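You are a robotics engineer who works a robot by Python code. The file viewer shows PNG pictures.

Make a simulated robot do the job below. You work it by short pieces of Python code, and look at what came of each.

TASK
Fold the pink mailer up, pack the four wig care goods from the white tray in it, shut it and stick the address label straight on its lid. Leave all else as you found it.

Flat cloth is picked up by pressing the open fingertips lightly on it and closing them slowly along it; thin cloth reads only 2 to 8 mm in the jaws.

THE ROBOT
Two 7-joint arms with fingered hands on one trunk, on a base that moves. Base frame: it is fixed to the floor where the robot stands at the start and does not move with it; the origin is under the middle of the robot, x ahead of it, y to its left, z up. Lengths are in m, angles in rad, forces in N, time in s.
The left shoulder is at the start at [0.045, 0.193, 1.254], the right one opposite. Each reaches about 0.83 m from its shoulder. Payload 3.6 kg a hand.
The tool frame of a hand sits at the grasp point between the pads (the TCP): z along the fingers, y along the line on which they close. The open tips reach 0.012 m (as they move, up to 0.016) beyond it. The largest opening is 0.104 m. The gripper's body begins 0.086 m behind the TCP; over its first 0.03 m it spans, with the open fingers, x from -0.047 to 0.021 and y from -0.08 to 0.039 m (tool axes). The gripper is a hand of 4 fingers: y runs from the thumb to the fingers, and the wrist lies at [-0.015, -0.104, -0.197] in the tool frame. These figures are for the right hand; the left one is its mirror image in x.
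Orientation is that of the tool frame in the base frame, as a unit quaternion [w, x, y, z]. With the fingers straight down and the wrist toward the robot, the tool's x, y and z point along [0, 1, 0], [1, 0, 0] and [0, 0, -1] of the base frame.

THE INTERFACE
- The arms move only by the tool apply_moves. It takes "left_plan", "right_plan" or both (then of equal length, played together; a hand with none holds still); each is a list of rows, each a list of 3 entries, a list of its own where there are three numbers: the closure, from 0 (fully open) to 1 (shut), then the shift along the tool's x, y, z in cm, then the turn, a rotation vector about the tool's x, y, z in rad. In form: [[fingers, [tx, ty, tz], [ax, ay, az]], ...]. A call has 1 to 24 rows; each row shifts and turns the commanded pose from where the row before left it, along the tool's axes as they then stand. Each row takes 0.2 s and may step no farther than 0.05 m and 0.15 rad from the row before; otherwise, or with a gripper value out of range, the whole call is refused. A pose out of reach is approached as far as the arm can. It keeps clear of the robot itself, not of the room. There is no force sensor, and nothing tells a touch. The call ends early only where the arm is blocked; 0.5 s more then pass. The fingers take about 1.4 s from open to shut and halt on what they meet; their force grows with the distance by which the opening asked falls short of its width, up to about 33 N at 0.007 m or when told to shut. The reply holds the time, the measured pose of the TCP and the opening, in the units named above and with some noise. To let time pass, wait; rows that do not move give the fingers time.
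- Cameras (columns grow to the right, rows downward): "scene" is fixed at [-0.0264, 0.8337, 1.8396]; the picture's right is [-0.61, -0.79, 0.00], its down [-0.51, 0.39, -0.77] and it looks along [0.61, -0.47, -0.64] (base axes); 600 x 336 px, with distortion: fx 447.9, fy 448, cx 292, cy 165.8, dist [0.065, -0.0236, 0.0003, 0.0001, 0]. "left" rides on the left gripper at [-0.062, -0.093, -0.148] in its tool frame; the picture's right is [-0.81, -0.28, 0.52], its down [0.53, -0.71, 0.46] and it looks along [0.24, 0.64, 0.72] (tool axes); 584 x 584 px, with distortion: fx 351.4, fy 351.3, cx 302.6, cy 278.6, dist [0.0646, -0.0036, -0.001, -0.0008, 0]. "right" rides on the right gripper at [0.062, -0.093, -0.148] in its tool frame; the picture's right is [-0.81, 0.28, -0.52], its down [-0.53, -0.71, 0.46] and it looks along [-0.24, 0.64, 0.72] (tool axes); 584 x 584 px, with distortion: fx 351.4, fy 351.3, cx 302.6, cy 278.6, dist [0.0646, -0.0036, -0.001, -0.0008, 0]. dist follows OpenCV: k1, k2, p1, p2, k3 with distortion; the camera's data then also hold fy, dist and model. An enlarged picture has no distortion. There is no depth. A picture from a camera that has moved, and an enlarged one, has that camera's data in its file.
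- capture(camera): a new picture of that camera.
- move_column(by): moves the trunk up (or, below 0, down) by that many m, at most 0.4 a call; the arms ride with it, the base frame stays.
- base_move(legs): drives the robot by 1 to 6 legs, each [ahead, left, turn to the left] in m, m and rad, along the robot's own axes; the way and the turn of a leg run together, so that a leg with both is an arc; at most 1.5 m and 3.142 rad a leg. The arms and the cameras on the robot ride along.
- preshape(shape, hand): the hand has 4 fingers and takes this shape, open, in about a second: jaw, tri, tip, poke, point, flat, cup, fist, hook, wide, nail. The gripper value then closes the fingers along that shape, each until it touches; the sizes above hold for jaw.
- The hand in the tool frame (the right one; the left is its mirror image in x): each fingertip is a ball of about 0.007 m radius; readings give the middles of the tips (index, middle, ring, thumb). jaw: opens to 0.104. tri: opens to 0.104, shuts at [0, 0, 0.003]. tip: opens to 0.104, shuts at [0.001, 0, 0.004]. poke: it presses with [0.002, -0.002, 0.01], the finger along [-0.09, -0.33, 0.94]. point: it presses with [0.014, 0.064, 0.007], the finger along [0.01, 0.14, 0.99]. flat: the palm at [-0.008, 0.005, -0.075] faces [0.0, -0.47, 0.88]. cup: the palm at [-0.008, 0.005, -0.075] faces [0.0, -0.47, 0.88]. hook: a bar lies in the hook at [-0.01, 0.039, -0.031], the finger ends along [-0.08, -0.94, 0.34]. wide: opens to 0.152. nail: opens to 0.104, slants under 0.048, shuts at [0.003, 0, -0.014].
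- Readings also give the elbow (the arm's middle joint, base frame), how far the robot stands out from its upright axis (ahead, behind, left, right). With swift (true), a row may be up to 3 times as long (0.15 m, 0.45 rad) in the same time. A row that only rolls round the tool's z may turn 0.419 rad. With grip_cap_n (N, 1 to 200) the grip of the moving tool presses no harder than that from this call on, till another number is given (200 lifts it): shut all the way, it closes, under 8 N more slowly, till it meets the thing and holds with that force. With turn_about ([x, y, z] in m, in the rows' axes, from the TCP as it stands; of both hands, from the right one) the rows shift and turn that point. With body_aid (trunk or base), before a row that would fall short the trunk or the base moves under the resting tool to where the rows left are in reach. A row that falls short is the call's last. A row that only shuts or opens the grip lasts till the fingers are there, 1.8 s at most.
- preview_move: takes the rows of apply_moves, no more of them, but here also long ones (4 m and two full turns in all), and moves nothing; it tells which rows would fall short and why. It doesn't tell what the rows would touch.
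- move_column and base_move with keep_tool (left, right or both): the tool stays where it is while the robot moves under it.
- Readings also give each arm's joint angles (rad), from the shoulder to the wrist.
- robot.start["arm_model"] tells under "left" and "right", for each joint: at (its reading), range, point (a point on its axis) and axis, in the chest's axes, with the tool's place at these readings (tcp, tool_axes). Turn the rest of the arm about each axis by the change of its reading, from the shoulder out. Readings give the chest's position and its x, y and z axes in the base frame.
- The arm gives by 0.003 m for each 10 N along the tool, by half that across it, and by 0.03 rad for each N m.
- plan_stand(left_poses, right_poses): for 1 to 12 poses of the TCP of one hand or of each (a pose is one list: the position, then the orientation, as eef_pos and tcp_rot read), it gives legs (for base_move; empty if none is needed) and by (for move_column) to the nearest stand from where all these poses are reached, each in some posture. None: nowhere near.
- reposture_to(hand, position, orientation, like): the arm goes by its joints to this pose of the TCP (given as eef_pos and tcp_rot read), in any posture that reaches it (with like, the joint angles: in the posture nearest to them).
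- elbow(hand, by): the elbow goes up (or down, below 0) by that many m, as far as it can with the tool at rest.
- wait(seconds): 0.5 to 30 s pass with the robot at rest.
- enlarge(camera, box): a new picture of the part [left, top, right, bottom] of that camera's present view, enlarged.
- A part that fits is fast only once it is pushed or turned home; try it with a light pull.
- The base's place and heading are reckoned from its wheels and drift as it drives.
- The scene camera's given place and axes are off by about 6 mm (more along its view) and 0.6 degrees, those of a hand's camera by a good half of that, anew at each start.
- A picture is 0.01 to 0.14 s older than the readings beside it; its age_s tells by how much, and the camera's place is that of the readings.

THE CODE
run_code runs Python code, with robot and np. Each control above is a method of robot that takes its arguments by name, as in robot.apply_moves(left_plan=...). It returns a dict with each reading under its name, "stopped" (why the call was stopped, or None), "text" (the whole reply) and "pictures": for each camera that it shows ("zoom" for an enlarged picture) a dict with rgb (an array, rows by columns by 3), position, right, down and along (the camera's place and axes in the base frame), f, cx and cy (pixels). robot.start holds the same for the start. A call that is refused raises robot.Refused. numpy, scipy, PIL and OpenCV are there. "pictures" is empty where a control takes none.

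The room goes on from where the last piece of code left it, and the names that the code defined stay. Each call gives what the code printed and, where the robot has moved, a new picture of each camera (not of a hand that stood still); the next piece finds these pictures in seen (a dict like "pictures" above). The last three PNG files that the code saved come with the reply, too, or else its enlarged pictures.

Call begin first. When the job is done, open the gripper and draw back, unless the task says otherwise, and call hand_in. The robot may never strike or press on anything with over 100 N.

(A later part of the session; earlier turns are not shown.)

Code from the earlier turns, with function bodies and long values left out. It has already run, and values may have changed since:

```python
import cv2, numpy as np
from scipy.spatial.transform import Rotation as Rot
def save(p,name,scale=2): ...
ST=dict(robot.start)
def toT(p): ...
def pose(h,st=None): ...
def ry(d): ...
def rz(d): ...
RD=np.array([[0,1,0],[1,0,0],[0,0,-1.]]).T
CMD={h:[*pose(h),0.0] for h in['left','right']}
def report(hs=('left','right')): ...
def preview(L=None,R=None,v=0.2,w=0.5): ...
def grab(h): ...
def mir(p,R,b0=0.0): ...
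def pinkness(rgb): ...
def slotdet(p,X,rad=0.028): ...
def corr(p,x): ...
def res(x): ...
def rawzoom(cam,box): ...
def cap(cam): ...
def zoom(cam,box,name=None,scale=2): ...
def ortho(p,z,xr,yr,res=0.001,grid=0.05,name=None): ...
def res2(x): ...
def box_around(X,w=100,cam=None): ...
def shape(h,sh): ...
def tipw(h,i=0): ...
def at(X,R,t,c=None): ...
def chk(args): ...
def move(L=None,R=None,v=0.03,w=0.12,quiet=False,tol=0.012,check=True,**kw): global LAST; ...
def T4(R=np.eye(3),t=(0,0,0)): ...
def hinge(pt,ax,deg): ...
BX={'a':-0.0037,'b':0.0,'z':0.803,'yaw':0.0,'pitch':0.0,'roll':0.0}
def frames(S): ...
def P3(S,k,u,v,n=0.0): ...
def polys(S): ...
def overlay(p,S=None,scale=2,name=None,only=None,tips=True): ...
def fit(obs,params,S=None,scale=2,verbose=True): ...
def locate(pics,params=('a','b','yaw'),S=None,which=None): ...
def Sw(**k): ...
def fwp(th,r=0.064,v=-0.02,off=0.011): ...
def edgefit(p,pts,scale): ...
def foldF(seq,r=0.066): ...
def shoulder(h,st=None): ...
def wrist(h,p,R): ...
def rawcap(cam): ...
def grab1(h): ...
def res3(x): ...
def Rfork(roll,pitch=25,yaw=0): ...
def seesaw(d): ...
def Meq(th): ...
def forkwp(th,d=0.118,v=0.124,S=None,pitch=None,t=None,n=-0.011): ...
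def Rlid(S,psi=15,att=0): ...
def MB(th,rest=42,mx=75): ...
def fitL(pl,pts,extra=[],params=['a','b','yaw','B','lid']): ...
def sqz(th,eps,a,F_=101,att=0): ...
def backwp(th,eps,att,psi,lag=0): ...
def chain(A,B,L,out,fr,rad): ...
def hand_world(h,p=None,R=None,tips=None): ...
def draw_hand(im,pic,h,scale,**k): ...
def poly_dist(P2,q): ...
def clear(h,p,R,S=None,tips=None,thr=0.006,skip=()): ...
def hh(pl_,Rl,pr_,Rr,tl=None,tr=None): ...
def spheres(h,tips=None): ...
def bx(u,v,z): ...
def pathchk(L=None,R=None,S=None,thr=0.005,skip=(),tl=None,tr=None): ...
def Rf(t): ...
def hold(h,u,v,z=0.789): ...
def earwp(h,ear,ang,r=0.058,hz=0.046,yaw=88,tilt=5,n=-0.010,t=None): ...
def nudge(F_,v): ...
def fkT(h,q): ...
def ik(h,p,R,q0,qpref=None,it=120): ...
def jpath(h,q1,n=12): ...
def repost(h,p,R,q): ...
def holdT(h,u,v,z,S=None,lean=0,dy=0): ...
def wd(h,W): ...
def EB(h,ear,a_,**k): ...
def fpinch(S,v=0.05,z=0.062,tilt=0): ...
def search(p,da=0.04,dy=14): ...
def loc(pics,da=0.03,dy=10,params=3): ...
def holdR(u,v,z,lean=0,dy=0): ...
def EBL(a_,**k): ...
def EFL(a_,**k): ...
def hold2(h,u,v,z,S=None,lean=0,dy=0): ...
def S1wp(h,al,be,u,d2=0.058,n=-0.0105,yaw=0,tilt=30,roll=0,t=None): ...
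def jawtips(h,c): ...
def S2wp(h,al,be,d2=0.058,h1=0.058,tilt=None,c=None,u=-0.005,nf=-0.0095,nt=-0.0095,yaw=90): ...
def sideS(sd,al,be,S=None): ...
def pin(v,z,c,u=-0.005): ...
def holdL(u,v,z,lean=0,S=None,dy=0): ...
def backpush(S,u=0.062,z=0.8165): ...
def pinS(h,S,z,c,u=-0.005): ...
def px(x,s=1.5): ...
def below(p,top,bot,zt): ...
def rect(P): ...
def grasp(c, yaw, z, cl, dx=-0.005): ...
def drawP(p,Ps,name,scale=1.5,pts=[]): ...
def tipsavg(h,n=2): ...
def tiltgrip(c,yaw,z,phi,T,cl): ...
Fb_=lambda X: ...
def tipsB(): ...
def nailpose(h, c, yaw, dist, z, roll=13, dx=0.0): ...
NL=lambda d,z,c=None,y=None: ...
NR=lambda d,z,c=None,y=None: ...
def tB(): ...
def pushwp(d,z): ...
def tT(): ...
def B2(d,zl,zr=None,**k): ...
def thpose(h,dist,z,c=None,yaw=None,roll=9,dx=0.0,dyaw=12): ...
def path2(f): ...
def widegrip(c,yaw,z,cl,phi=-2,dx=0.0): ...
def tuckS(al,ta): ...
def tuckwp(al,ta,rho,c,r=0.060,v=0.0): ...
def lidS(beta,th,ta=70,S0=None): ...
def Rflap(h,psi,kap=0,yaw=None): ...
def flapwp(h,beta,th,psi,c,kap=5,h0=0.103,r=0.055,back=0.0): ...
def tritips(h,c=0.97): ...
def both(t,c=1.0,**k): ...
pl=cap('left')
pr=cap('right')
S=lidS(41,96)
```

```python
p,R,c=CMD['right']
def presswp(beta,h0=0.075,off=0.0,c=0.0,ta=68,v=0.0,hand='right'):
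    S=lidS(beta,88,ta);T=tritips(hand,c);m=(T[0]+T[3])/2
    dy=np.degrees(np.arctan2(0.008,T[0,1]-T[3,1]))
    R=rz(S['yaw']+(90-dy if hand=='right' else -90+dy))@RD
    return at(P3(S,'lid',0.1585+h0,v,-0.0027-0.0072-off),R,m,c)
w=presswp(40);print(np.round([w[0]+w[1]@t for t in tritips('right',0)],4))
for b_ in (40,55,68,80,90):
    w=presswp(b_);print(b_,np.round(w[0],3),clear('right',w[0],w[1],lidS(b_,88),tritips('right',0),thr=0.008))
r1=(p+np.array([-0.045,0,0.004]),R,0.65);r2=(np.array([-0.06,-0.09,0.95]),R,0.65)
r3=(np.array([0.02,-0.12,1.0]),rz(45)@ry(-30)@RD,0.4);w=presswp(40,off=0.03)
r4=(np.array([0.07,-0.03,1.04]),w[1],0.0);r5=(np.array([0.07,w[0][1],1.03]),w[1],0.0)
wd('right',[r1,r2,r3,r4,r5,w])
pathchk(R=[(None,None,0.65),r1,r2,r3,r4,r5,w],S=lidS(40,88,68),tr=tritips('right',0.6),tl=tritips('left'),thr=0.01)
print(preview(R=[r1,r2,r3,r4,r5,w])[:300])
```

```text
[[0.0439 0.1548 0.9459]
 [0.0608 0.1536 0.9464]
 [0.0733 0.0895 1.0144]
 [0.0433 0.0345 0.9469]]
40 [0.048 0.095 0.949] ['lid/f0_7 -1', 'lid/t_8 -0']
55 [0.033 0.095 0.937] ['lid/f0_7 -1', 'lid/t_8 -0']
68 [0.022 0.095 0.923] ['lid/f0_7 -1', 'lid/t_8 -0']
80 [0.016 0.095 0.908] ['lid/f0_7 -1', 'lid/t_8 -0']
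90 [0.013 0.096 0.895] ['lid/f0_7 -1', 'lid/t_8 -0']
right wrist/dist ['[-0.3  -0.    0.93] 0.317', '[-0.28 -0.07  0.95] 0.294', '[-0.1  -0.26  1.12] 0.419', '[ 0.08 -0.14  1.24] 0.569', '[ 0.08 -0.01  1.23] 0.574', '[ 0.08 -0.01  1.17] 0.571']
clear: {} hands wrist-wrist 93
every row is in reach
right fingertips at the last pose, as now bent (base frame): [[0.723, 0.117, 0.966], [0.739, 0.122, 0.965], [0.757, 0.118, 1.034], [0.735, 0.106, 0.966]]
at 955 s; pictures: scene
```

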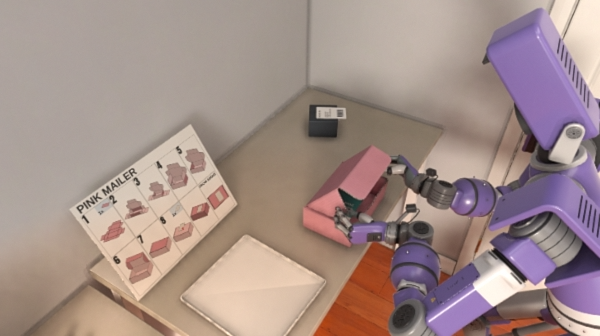

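```python
move(R=[(None,None,0.65)],quiet=True,grip_cap_n=13)
move(R=[r1],v=0.012,quiet=True)
move(R=[r2,r3],v=0.03,w=0.1)
report(['left']);print(toT(ST['right_elbow']))
pr=cap('right');overlay(pr,lidS(40,88,68),1.5,'r.png',only=['lid','dR','base','tuck'])
zs=zoom('scene',[280,130,420,250],'zs.png',1.3)
```

```text
right p [ 0.0195 -0.1214  0.9993] err mm [-0.5 -1.4 -0.7] rot err [-0.4  0.1 -0. ] w 0.0614 q [ 2.47  1.21 -2.21  1.8  -0.45  0.26  2.01]
left p [-0.0299  0.2148  0.9234] err mm [-2.4  0.4  0.8] rot err [-0.4 -0.2  0.2] w 0.0 q [ 1.11  0.71 -1.38  2.11  2.37  1.6  -0.01]
[-0.3546 -0.3835  1.1977]
at 963 s; pictures: scene, right, r.png, zs.png
```

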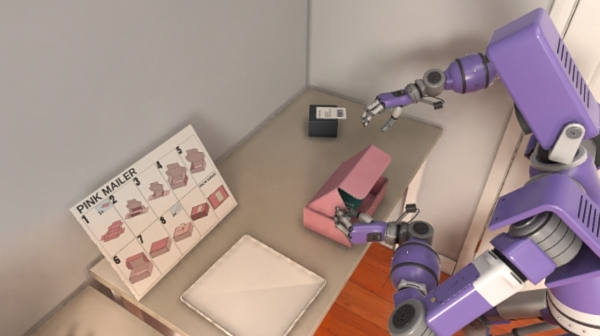

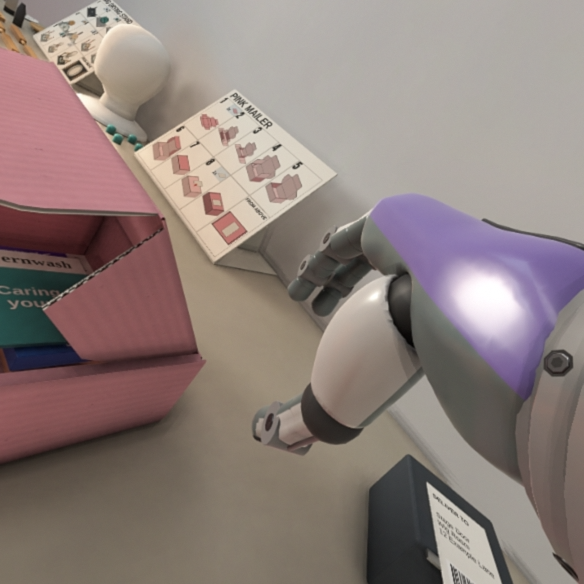

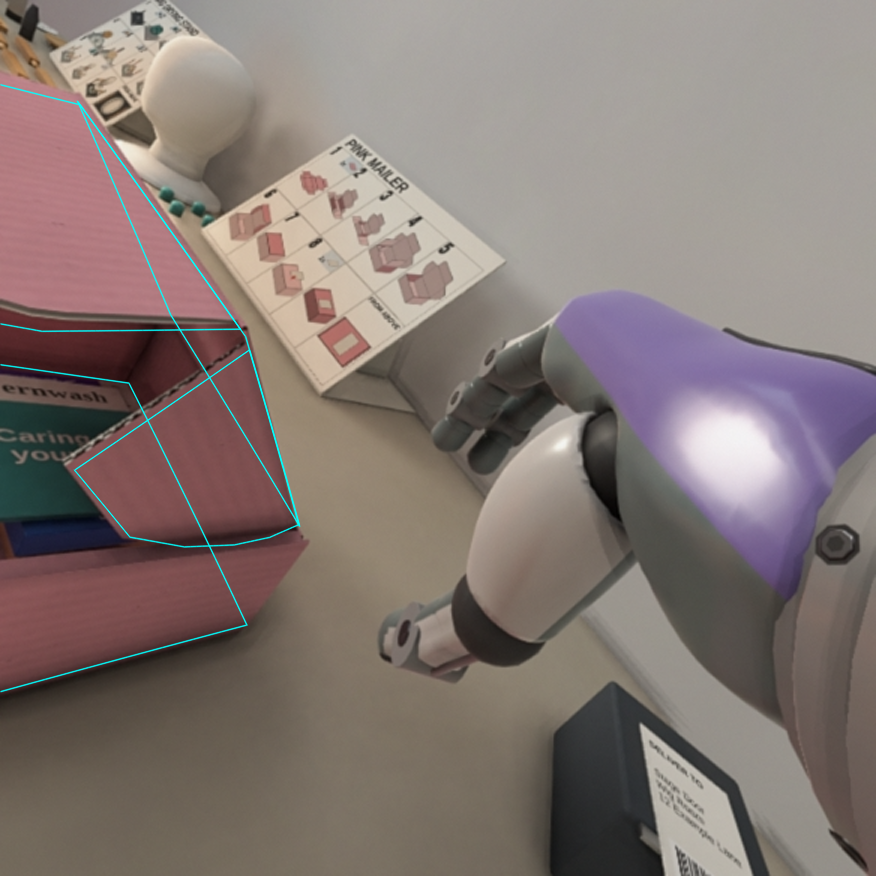

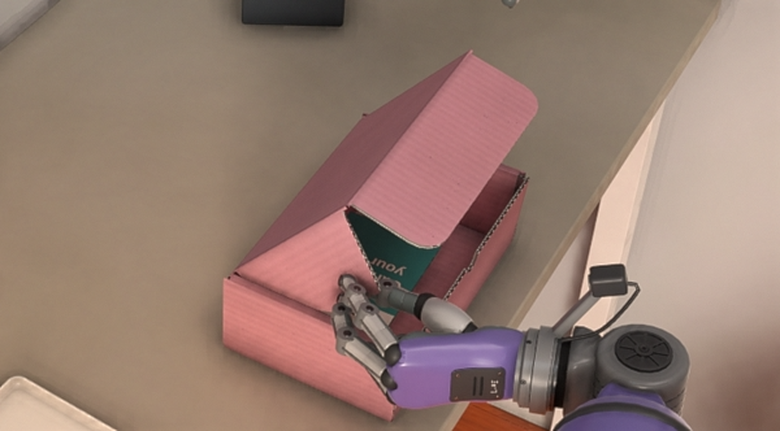

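```python
prLab1=pr
S=lidS(40,88,66)
fit([(pr,'lid',(0.3115,-0.114,-0.0013),(246,328)),(pr,'lid',(0.3115,0.114,-0.0013),(78,99)),(pr,'dR',(0.2795,-0.185,-0.0013),(65,462)),(pr,'base',(0.078,-0.1255,0.08),(308,541)),(pr,'base',(0.079,-0.1255,-0.002),(247,622)),(pr,'tuck',(0.3715,-0.109,-0.0013),(30,313))],['a','b','lid','tuck'],S,1.5)
print('beta',S['lid']-(90-S['B']))
move(R=[r4,r5,presswp(39,off=0.025)],v=0.03,w=0.1,quiet=True)
move(R=[presswp(39,off=0.002)],v=0.008)
print(toT(ST['right_elbow']))
pr=cap('right');overlay(pr,lidS(39,88,66),1.5,'r.png',only=['lid','base','tuck'])
zs=zoom('scene',[280,130,420,250],'zs.png',1.3)
```

```text
{'a': np.float64(0.008), 'b': np.float64(0.0982), 'lid': np.float64(38.4969), 'tuck': np.float64(65.0842)} res mm [1.3 0.9 3.8 3.7 2.5 3. ]
beta 40.11920723392228
right p [0.0499 0.0944 0.9514] err mm [-0.4 -1.   0.1] rot err [ 0.   0.1 -0.1] w 0.1035 q [ 2.3   0.26 -2.12  1.04 -0.51  0.92  2.  ]
[-0.1798 -0.1571  1.2212]
at 968 s; pictures: scene, right, r.png, zs.png
```

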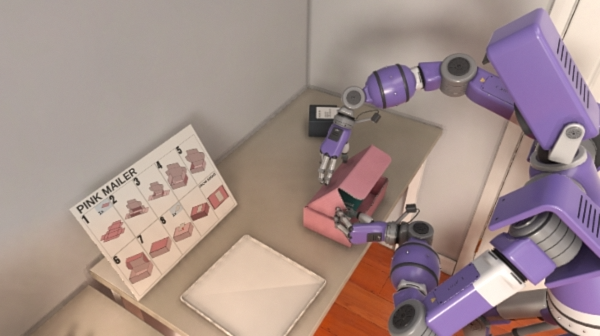

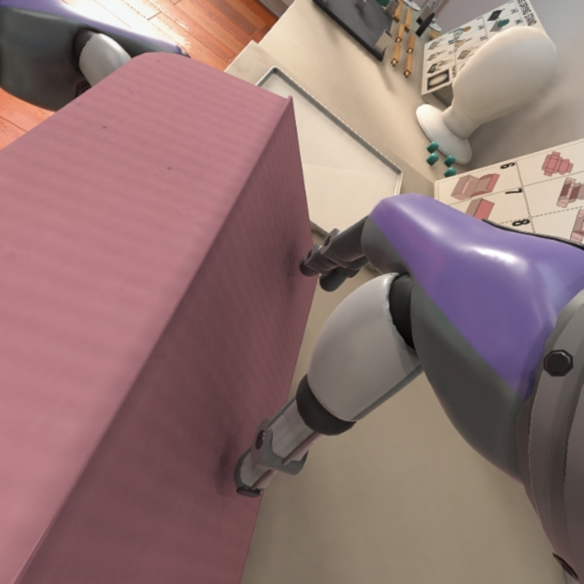

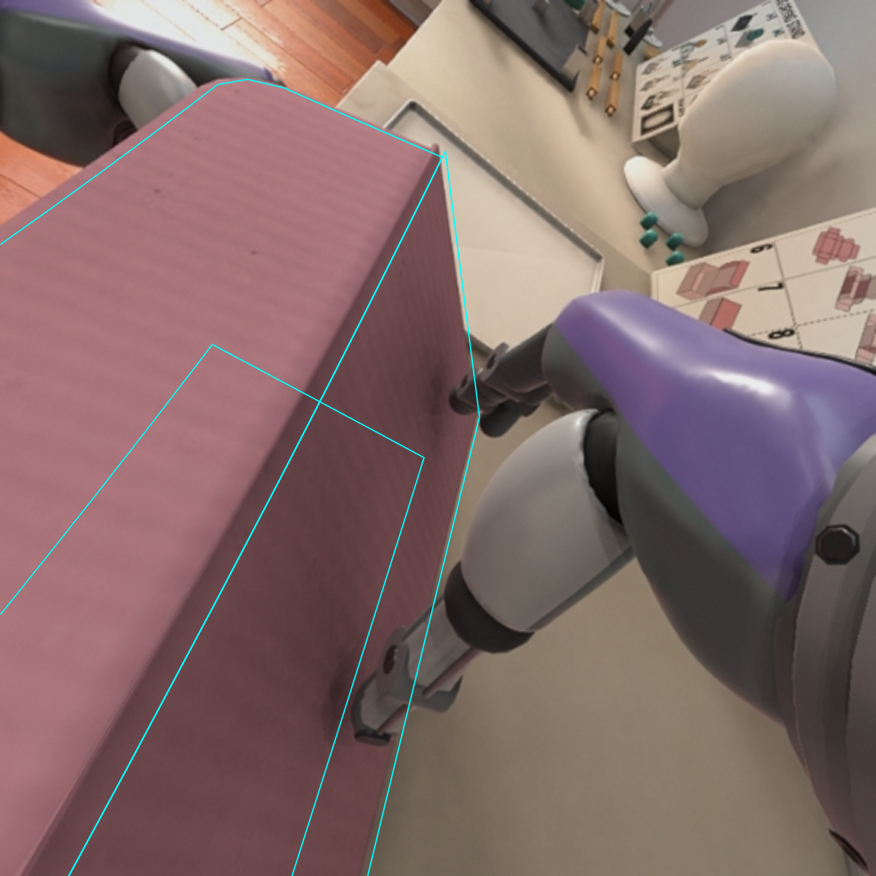

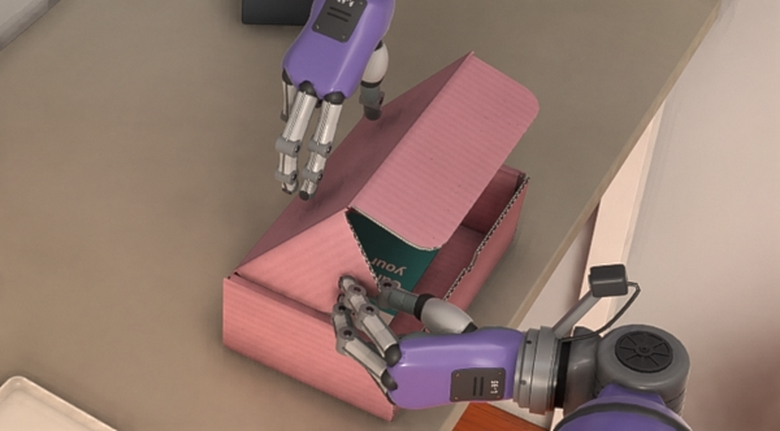

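```python
move(R=[presswp(42,off=-0.003)],v=0.004)
zs=zoom('scene',[280,130,420,250],'zs0.png',1.3)
move(L=[(None,None,0.65)],quiet=True,grip_cap_n=13)
p,R,c=CMD['left']
move(L=[(p+np.array([-0.05,0,0.004]),R,0.65),(p+np.array([-0.09,0.03,0.02]),R,0.65)],v=0.015)
report(['right'])
zs=zoom('scene',[280,130,420,250],'zs.png',1.3)
pl=cap('left');overlay(pl,lidS(42,88,65),1.5,'l.png',only=['lid','base','tuck','F','dL']);None
```

```text
right p [0.0426 0.096  0.9467] err mm [-0.6  0.6  0.8] rot err [ 0.1  0.1 -0.1] w 0.1035 q [ 2.31  0.28 -2.13  1.08 -0.51  0.89  2.01]
left p [-0.1182  0.2468  0.9416] err mm [-0.7  2.4 -1. ] rot err [-0.  -0.1 -0.1] w 0.0386 q [ 1.    0.89 -1.48  2.42  2.22  1.75 -0.03]
right p [0.0434 0.0944 0.945 ] err mm [ 0.2 -1.  -0.9] rot err [ 0.   0.1 -0.3] w 0.0962 q [ 2.31  0.28 -2.13  1.09 -0.51  0.89  2.01]
at 973 s; pictures: scene, right, left, zs0.png, zs.png, l.png
```

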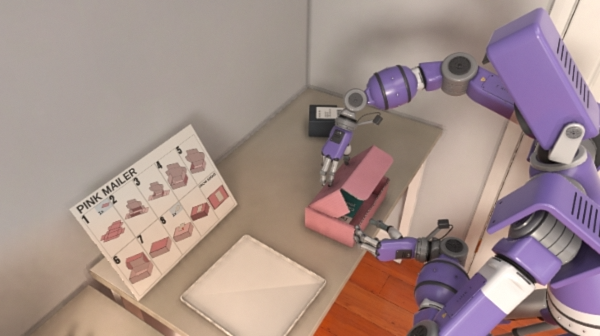

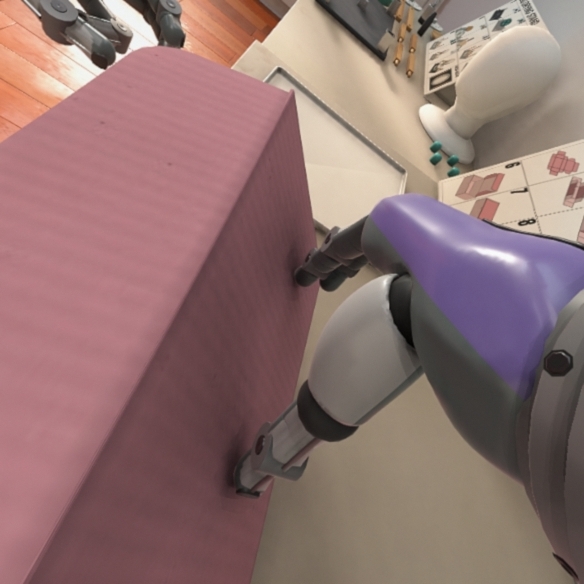

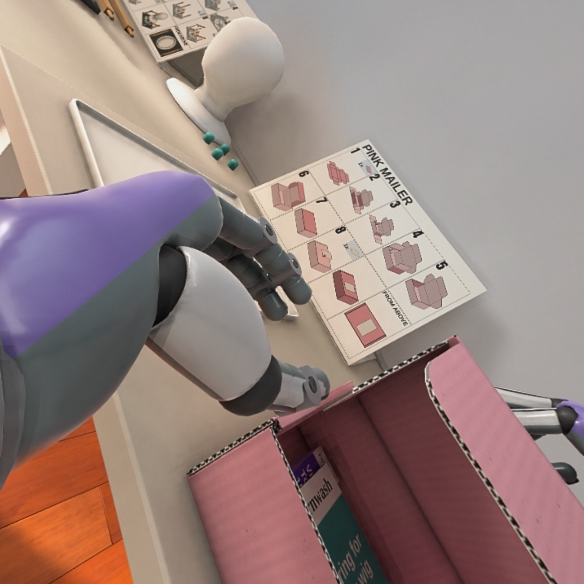

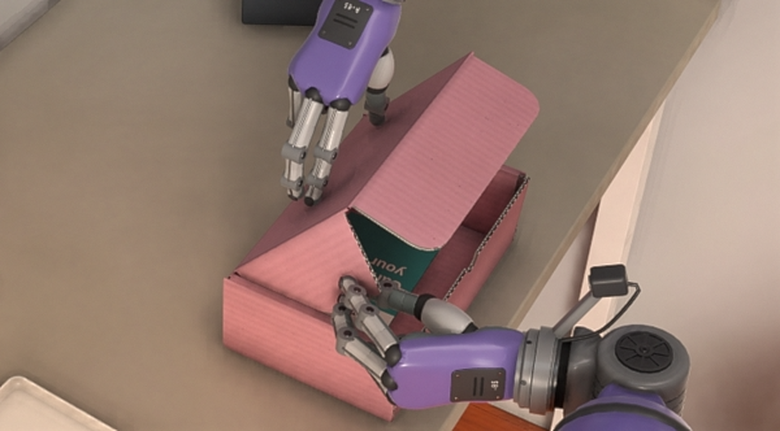

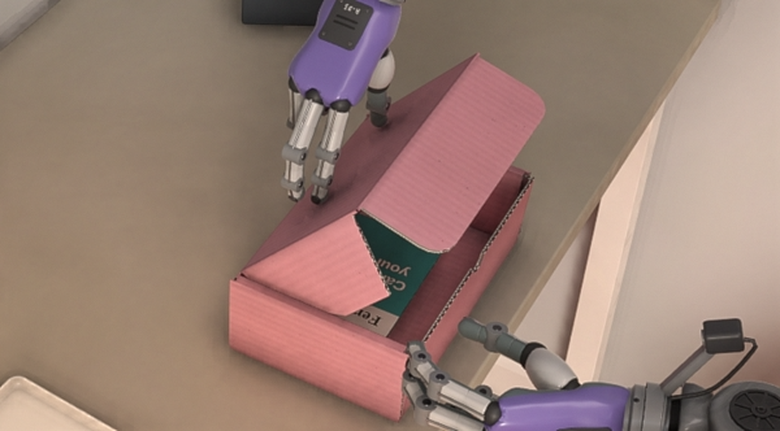

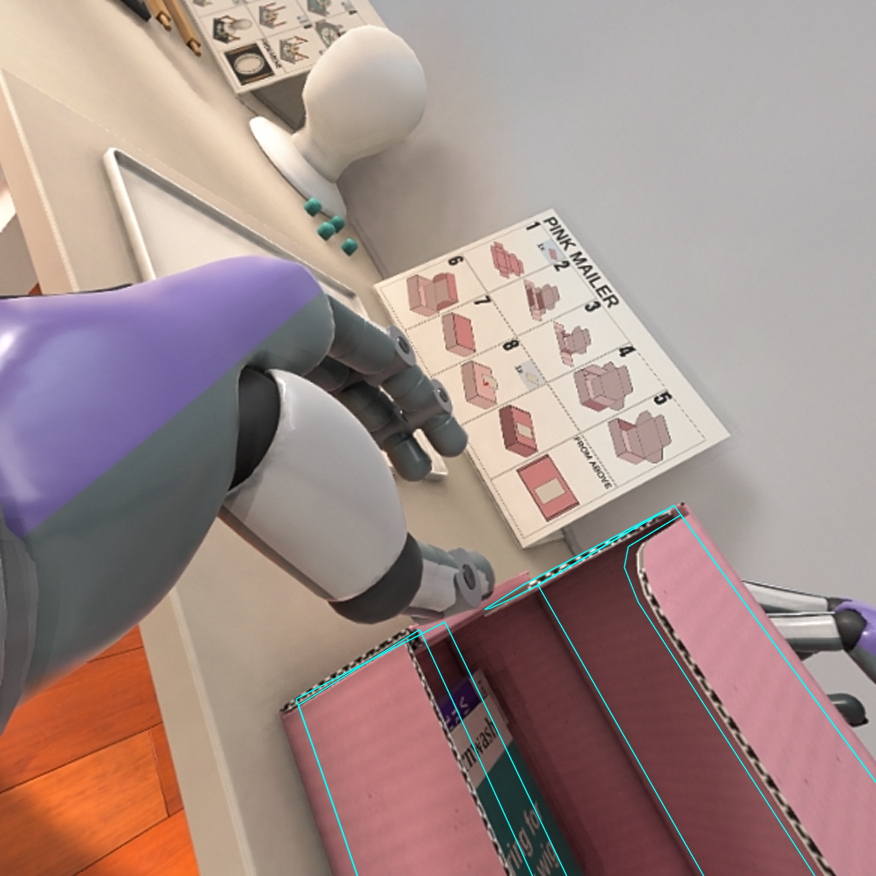

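```python
print(tipsavg('right',1))
Rp=rz(-15)@ry(-58)@RD
l1=(np.array([-0.135,0.22,0.97]),Rflap('left',70,25)@rz(20),0.9);l2=(np.array([-0.125,0.135,0.975]),Rp,1.0)
wd('left',[l1,l2])
pathchk(L=[l1,l2],S=lidS(40,88,65),tl=tritips('left',0.8),thr=0.02)
print(preview(L=[l1,l2])[:300])
print(np.degrees(Rot.from_matrix(l1[1]@Rp.T).magnitude()),np.degrees(Rot.from_matrix(Rflap('left',70,25)@Rp.T).magnitude()))
```

```text
[[ 0.008   0.0497  0.0061]
 [-0.0076  0.0589  0.0042]
 [-0.025  -0.0073 -0.0565]
 [-0.0005 -0.0595  0.0014]]
left wrist/dist ['[-0.35  0.2   1.01] 0.219', '[-0.34  0.21  0.99] 0.241']
clear: {'l:tuck': (17.0, 'f1_7', '15/15')} hands f1_7-f0_3 131
left hand would fall short: row 1, 2, 3, 4 (row 1: joint 4 at its end (1 is at the shoulder); short by 0.022 m and 0.244 rad; the last pose is in reach with the trunk moved by 0.05 m; with body_aid the robot looks for a place from which the rows are in reach)
left fingertips at the last pose, as now
67.94451443968853 87.80686427203972
at 976 s; pictures: scene
```

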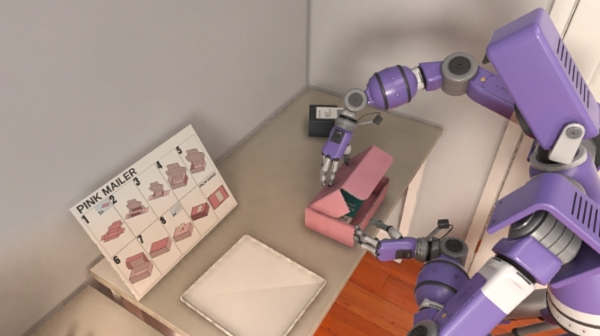

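```python
RLp=Rflap('left',72,5)
l2=(np.array([-0.125,0.17,0.935]),RLp,1.0)
wd('left',[l2]);pathchk(L=[l2],S=lidS(40,88,65),tl=tritips('left',0.8),thr=0.02)
move(L=[l2],v=0.02,grip_cap_n=20)
print(tipsavg('left',1))
pl=cap('left');pr=cap('right');save(pl,'l.png',1.5);save(pr,'r.png',1.5)
zs=zoom('scene',[290,135,410,250],'zs.png',1.5)
```

```text
left wrist/dist ['[-0.35  0.13  0.94] 0.306']
clear: {} hands f0_7-f0_5 143
left p [-0.1259  0.1716  0.9366] err mm [-0.9  1.6  1.6] rot err [0.1 0.1 0.1] w 0.0066 q [ 0.78  0.51 -1.3   2.28  2.01  1.76 -0.31]
[[-0.0091  0.0051  0.004 ]
 [ 0.0077  0.0037  0.0044]
 [ 0.0256 -0.0075 -0.056 ]
 [ 0.0001 -0.0067  0.0027]]
at 980 s; pictures: scene, right, left, l.png, r.png, zs.png
```

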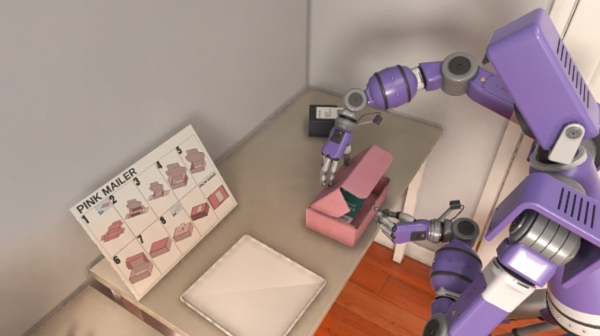

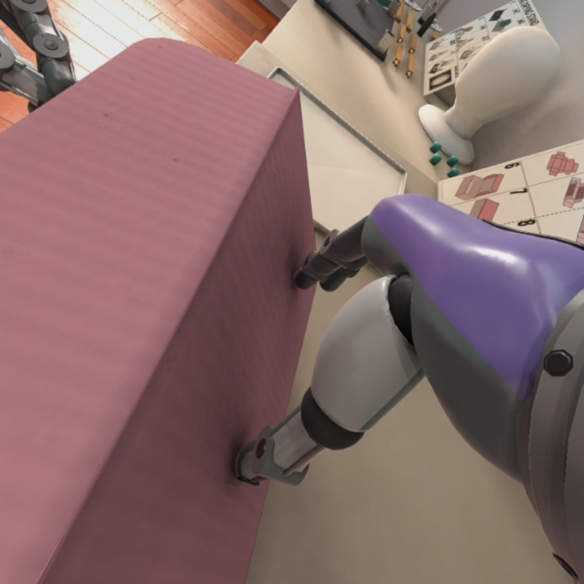

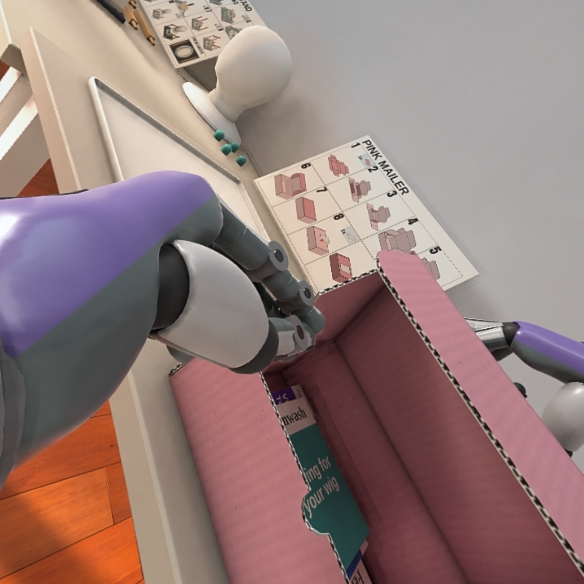

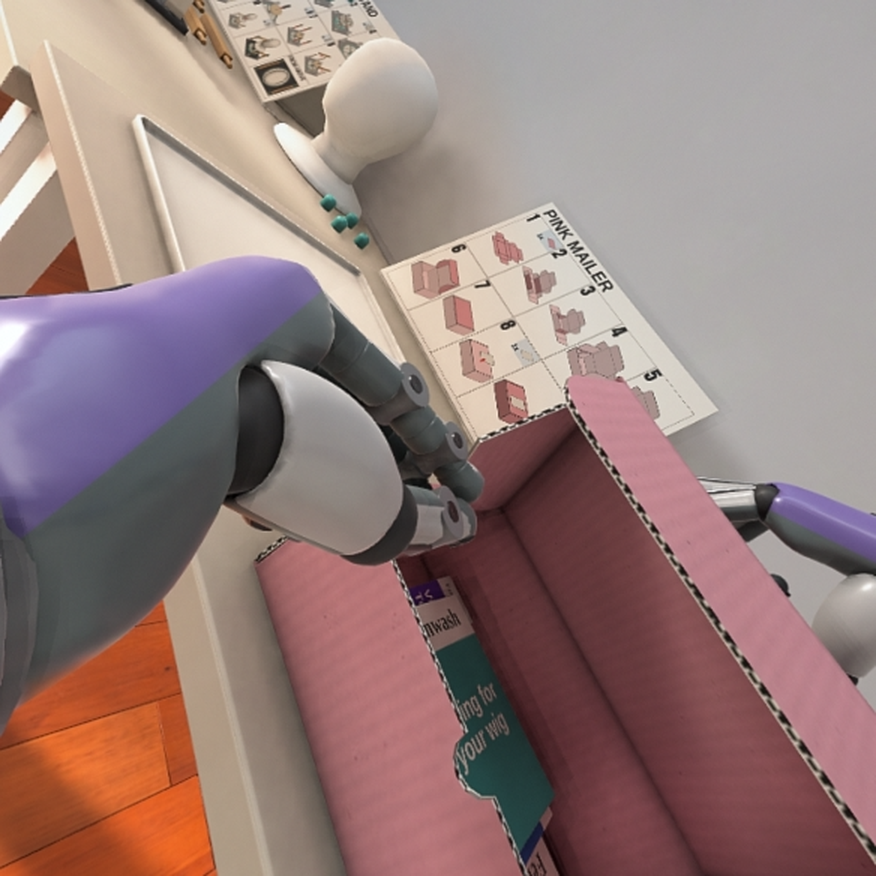

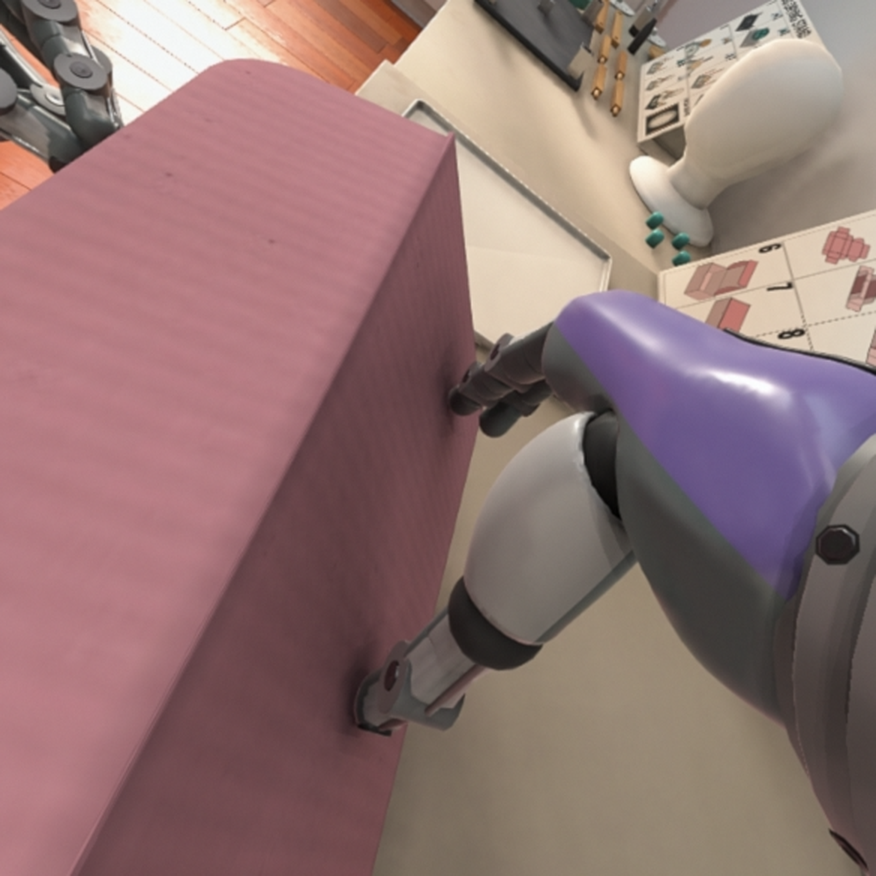

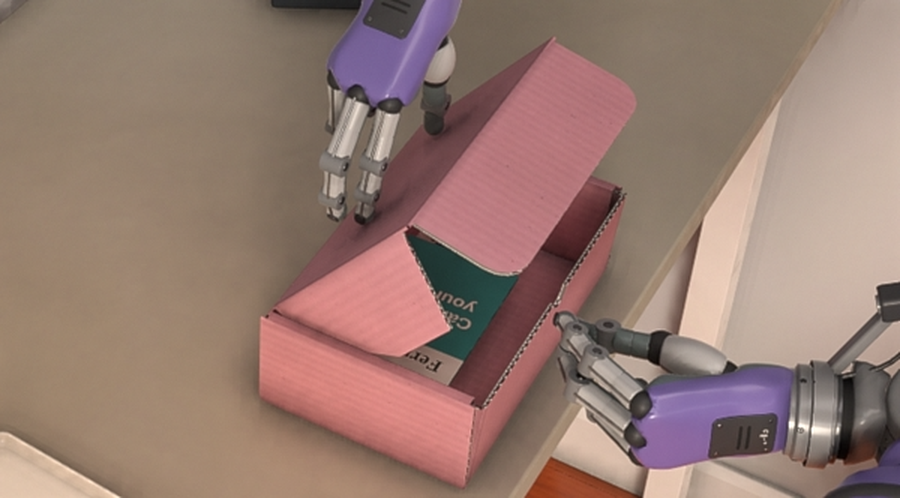

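```python
S=lidS(38,88,65)
obs=[(pl,'base',(-0.079,0.1245,-0.002),(255,562)),(pl,'dL',(0.2795,0.185,0),(478,441)),(pl,'lid',(0.3115,0.114,-0.0013),(622,378)),(pl,'tuck',(0.3875,0.093,-0.0013),(570,408)),
(pr,'lid',(0.3115,0.114,-0.0013),(454,135)),
(zs,'lid',(0.3115,0.114,-0.0013),(410,228)),(zs,'lid',(0.3115,-0.114,-0.0013),(553,39)),(zs,'dL',(0.2795,0.185,-0.0013),(452,327)),(zs,'base',(-0.079,0.1245,-0.002),(467,487)),(zs,'base',(0.079,0.1255,-0.002),(261,397)),(zs,'base',(0.078,0.1255,0.08),(261,318)),
(zs,'F',(-0.1585,0.122,-0.0013),(482,407)),(zs,'F',(-0.1585,-0.122,-0.0013),(624,192)),(zs,'tuck',(0.3875,0.093,-0.0013),(524,268)),(zs,'tuck',(0.3875,-0.093,-0.0013),(635,108))]
fit(obs,['a','b','yaw','lid','tuck','F','B'],S,1.5);print('beta',S['lid']-(90-S['B']))
overlay(pl,S,1.5,'l.png',only=['lid','base','tuck','F','dL']);overlay(zs,S,1.5,'zs.png',only=['lid','base','tuck','F','dL','B'])
print(ST['right_fingertips'],ST['right_width'])
```

```text
{'a': np.float64(-0.006), 'b': np.float64(0.0875), 'yaw': np.float64(-0.0727), 'lid': np.float64(33.1317), 'tuck': np.float64(68.4401), 'F': np.float64(85.9554), 'B': np.float64(93.6912)} res mm [6.1 2.9 3.3 2.6 5.2 3.  2.  2.2 4.7 2.1 0.4 1.3 1.1 2.7 1.8]
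beta 36.82288558368153
[[0.0089, 0.0585, 0.0022], [-0.0076, 0.0589, 0.0042], [-0.025, -0.0073, -0.0565], [0.0002, -0.0583, 0.001]] 0.092
at 980 s; pictures: l.png, zs.png
```

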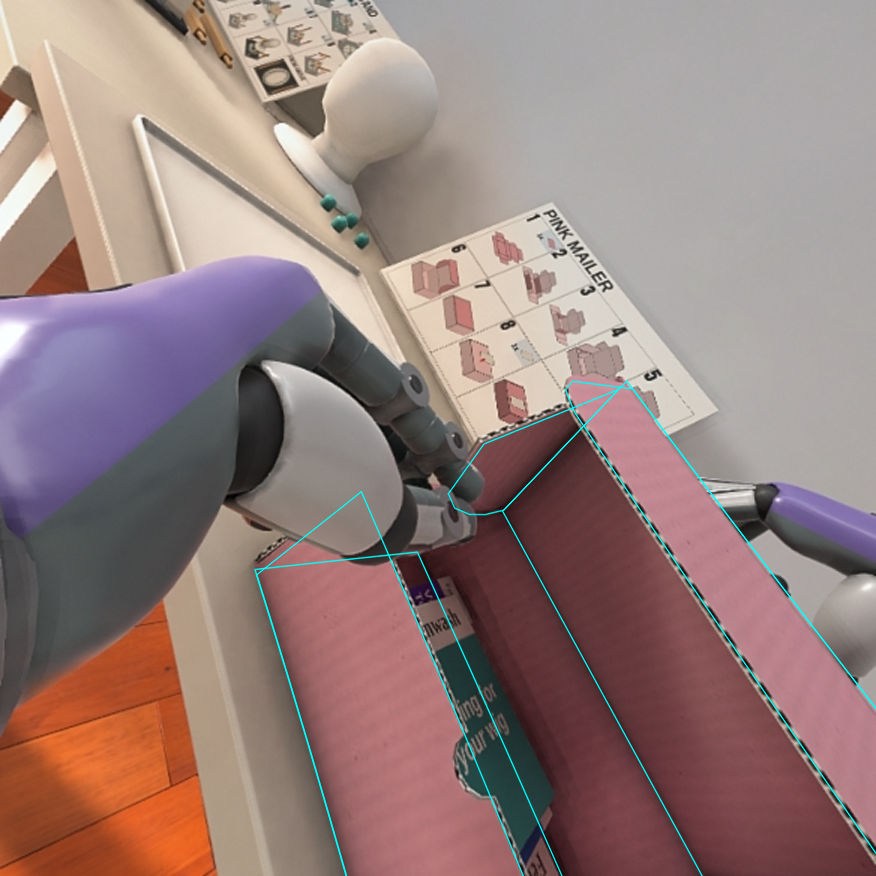

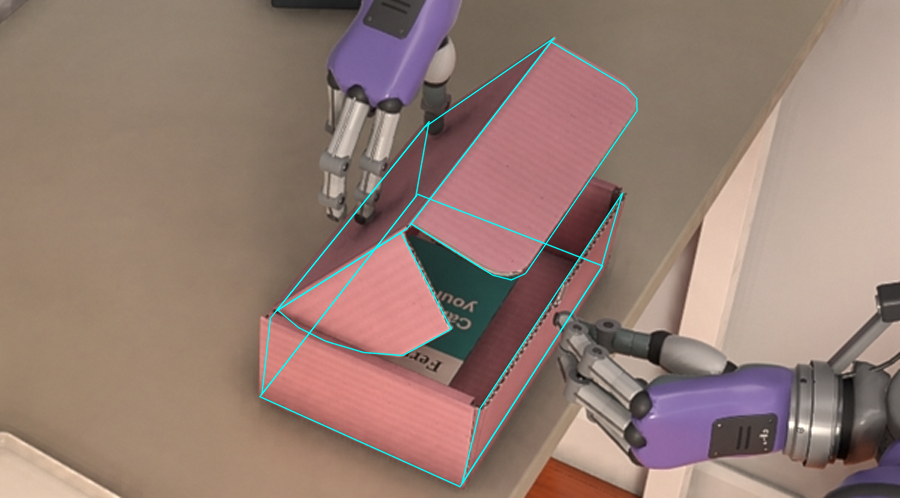

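```python
S=lidS(37,88,68);S['B']=91;S['F']=86;S['lid']=36
o2=obs[:5]+[(pl,'F',(-0.1585,0.0155,-0.0013),(463,731)),(pl,'F',(-0.1585,-0.0155,-0.0013),(494,797)),(pl,'B',(0.1585,0.113,0),(503,511))]
fit(o2,['a','b','lid','tuck','F'],S,1.5);print('beta',S['lid']-(90-S['B']))
Sx=dict(S)
overlay(pl,S,1.5,'l.png',only=['lid','base','tuck','F','dL'])
Fw=P3(S,'F',-0.1585,0,0);print('front wall top inner',Fw,'hinge',P3(S,'lid',0.1585,0,0))
for be in (55,60,63,66,69,72):
    print(be,[(ta,np.round((P3(lidS(be,88,ta,S),'tuck',0.3875,0,-0.0027)-Fw)[[0,2]]*1000).tolist()) for ta in (68,90,98,104,110)])
p,R=pose('right');print([np.round((np.linalg.inv(frames(S)['lid'])@np.r_[tipw('right',i),1])[:3]-[0.1585,0,0],4) for i in (0,1,3)])
```

```text
{'a': np.float64(-0.0029), 'b': np.float64(0.0918), 'lid': np.float64(36.9963), 'tuck': np.float64(67.7486), 'F': np.float64(86.0547)} res mm [0.8 1.3 0.3 1.1 2.  4.8 8.  3. ]
beta 37.99634659787904
front wall top inner [-0.0869  0.0922  0.8824] hinge [0.0742 0.0915 0.8826]
55 [(68, [-29.0, 49.0]), (90, [-10.0, 27.0]), (98, [-1.0, 21.0]), (104, [6.0, 18.0]), (110, [13.0, 15.0])]
60 [(68, [-33.0, 32.0]), (90, [-12.0, 12.0]), (98, [-2.0, 7.0]), (104, [5.0, 4.0]), (110, [13.0, 2.0])]
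63 [(68, [-34.0, 22.0]), (90, [-12.0, 3.0]), (98, [-3.0, -1.0]), (104, [5.0, -4.0]), (110, [13.0, -5.0])]
66 [(68, [-35.0, 12.0]), (90, [-12.0, -6.0]), (98, [-2.0, -10.0]), (104, [5.0, -12.0]), (110, [13.0, -13.0])]
69 [(68, [-36.0, 1.0]), (90, [-11.0, -15.0]), (98, [-1.0, -18.0]), (104, [6.0, -20.0]), (110, [14.0, -21.0])]
72 [(68, [-35.0, -9.0]), (90, [-10.0, -24.0]), (98, [-0.0, -27.0]), (104, [8.0, -28.0]), (110, [16.0, -29.0])]
[array([ 0.0694,  0.0619, -0.0091]), array([ 0.0577,  0.0611, -0.0209]), array([ 0.0703, -0.0553, -0.0103])]
at 980 s; pictures: l.png
```

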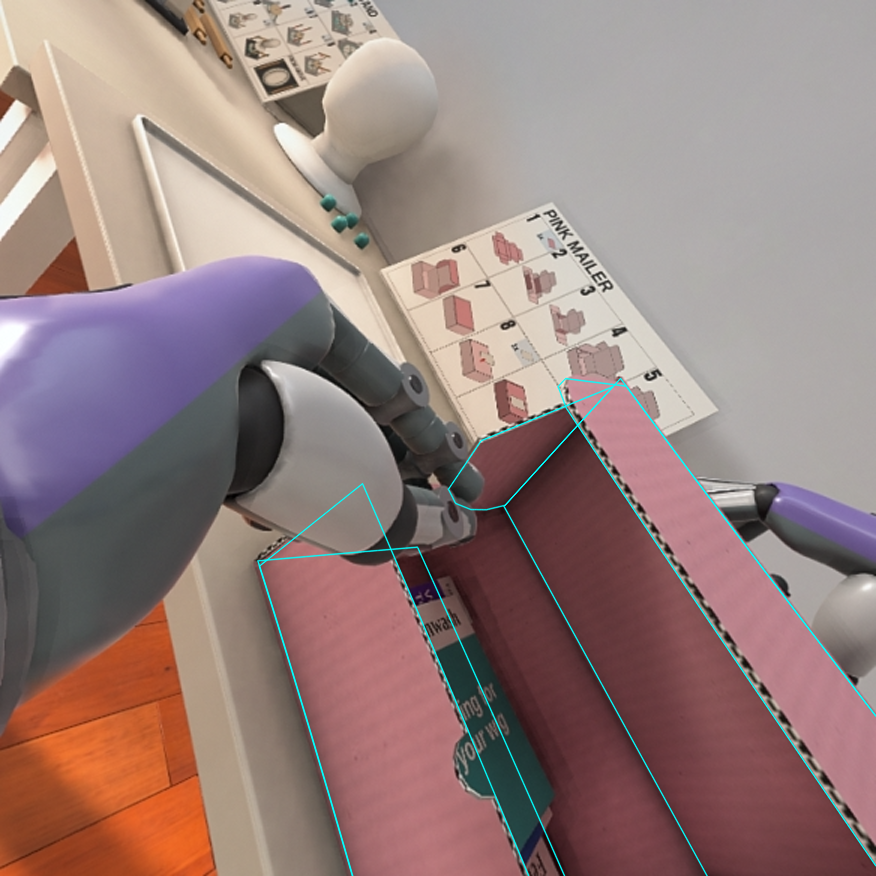

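```python
BX.update({k:Sx[k] for k in('a','b','F','B')});BX['a']=-0.002;BX['b']=0.0935
TLs=np.array([[-0.0091,0.0051,0.004],[0.0077,0.0037,0.0044],[0.0256,-0.0075,-0.056],[0.0001,-0.0067,0.0027]])
def pushT(beta,ta,off=0.0,r=0.056,v=0.003):
    return at(P3(lidS(beta,88,ta),'tuck',0.3115+r,v,-0.0027-0.008-off),RLp,TLs[1],1.0)
for t in [(55,68),(55,80),(55,92),(55,104),(62,104),(68,104),(71,103)]:
    w=pushT(*t);W_=wrist('left',w[0],w[1]);print(t,np.round(w[0],3),round(np.linalg.norm(W_-shoulder('left')),3),clear('left',w[0],w[1],lidS(t[0],88,t[1]),TLs,thr=0.008))
wait_=(np.array([-0.145,0.10,0.965]),RLp,1.0);wd('left',[wait_])
move(L=[wait_],v=0.02)
move(R=[presswp(b_,h0=0.071,off=-0.0015) for b_ in (42,46,50,55)],v=0.006)
pl=cap('left');S=lidS(55,88,68);overlay(pl,S,1.5,'l.png',only=['lid','base','tuck','F'])
zs=zoom('scene',[290,135,410,250],'zs.png',1.5)
```

```text
(55, 68) [-0.108  0.095  0.957] 0.344 ['tuck/f1_7 1', 'tuck/f1_6 3']
(55, 80) [-0.102  0.095  0.946] 0.353 ['tuck/f1_7 1', 'tuck/f1_6 3']
(55, 92) [-0.094  0.095  0.937] 0.362 ['tuck/f1_7 1', 'tuck/f1_6 4']
(55, 104) [-0.085  0.094  0.93 ] 0.371 ['tuck/f1_7 1', 'tuck/f1_6 4']
(62, 104) [-0.089  0.095  0.911] 0.382 ['tuck/f1_7 1', 'tuck/f0_7 3']
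(68, 104) [-0.09   0.095  0.894] 0.392 ['F/f1_7 -4', 'F/f1_6 -4', 'tuck/f1_7 1', 'tuck/f0_7 2']
(71, 103) [-0.091  0.095  0.886] 0.397 ['F/f1_7 -8', 'F/f1_6 -6', 'tuck/f1_7 1', 'tuck/f0_7 1']
left wrist/dist ['[-0.37  0.06  0.97] 0.320']
left p [-0.1459  0.1011  0.9639] err mm [-0.9  1.1 -1.1] rot err [-0.   0.1  0. ] w 0.0 q [ 0.64  0.21 -1.23  2.23  1.81  1.69 -0.55]
right p [0.0271 0.0951 0.9358] err mm [1.3 1.  2.6] rot err [ 0.1 -0.  -0.3] w 0.0949 q [ 2.32  0.33 -2.15  1.21 -0.53  0.81  2.04]
at 986 s; pictures: scene, right, left, l.png, zs.png
```

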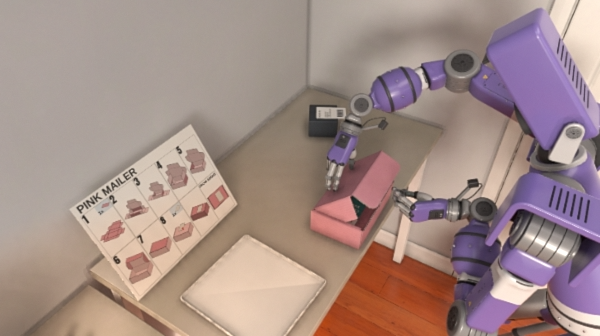

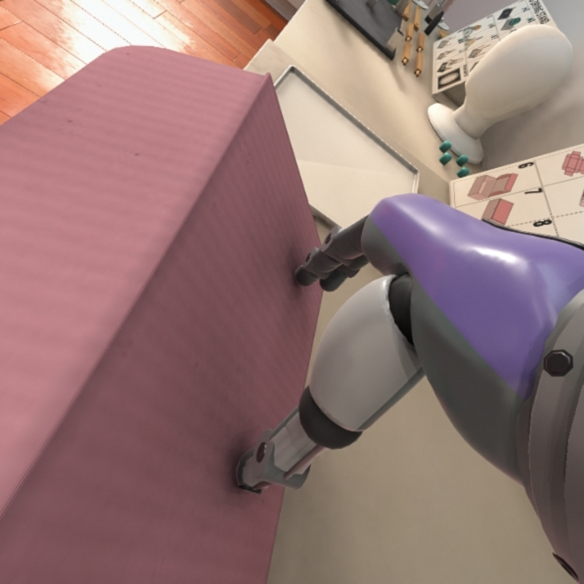

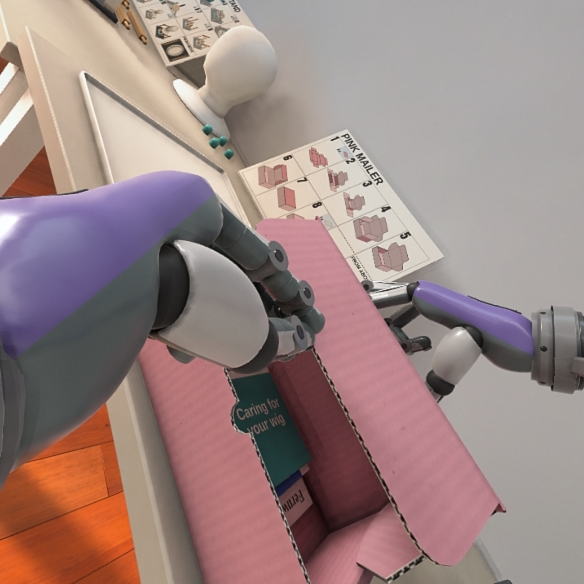

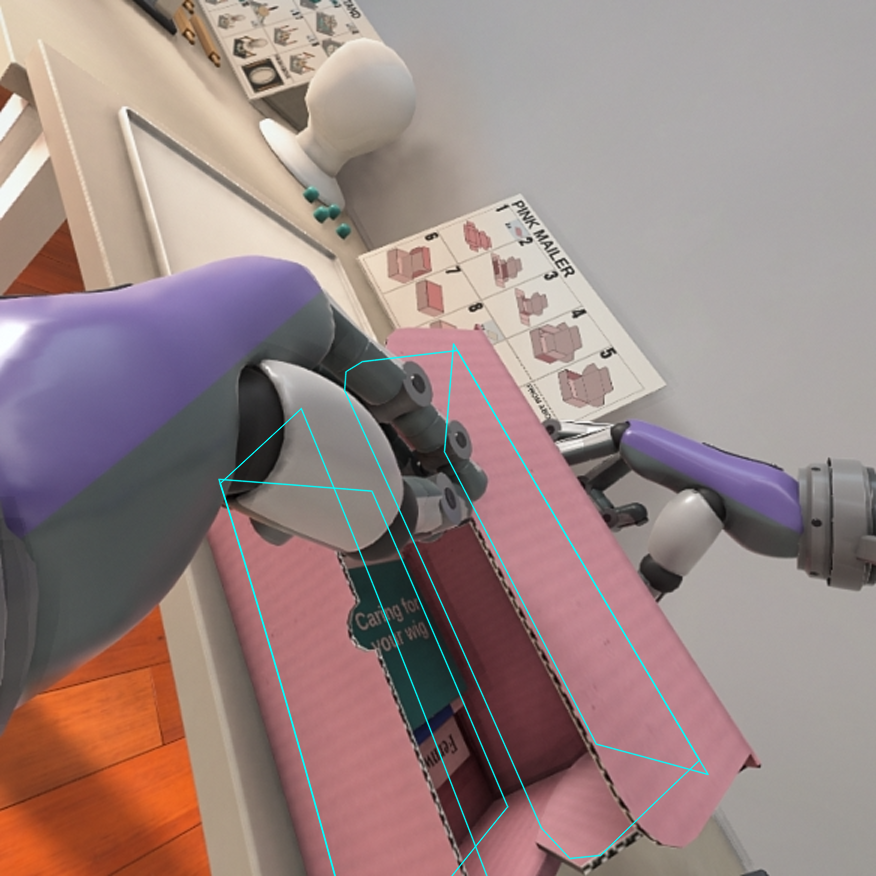

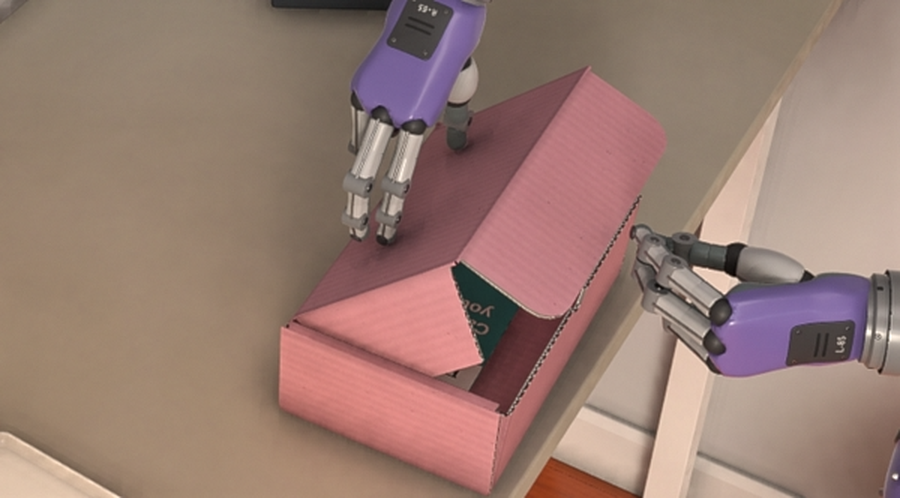

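```python
za=zoom('left',[170,190,570,584],'za.png',1.5)
pr=cap('right');save(pr,'r.png',1.5)
```

```text
at 988 s; pictures: za.png, r.png
```

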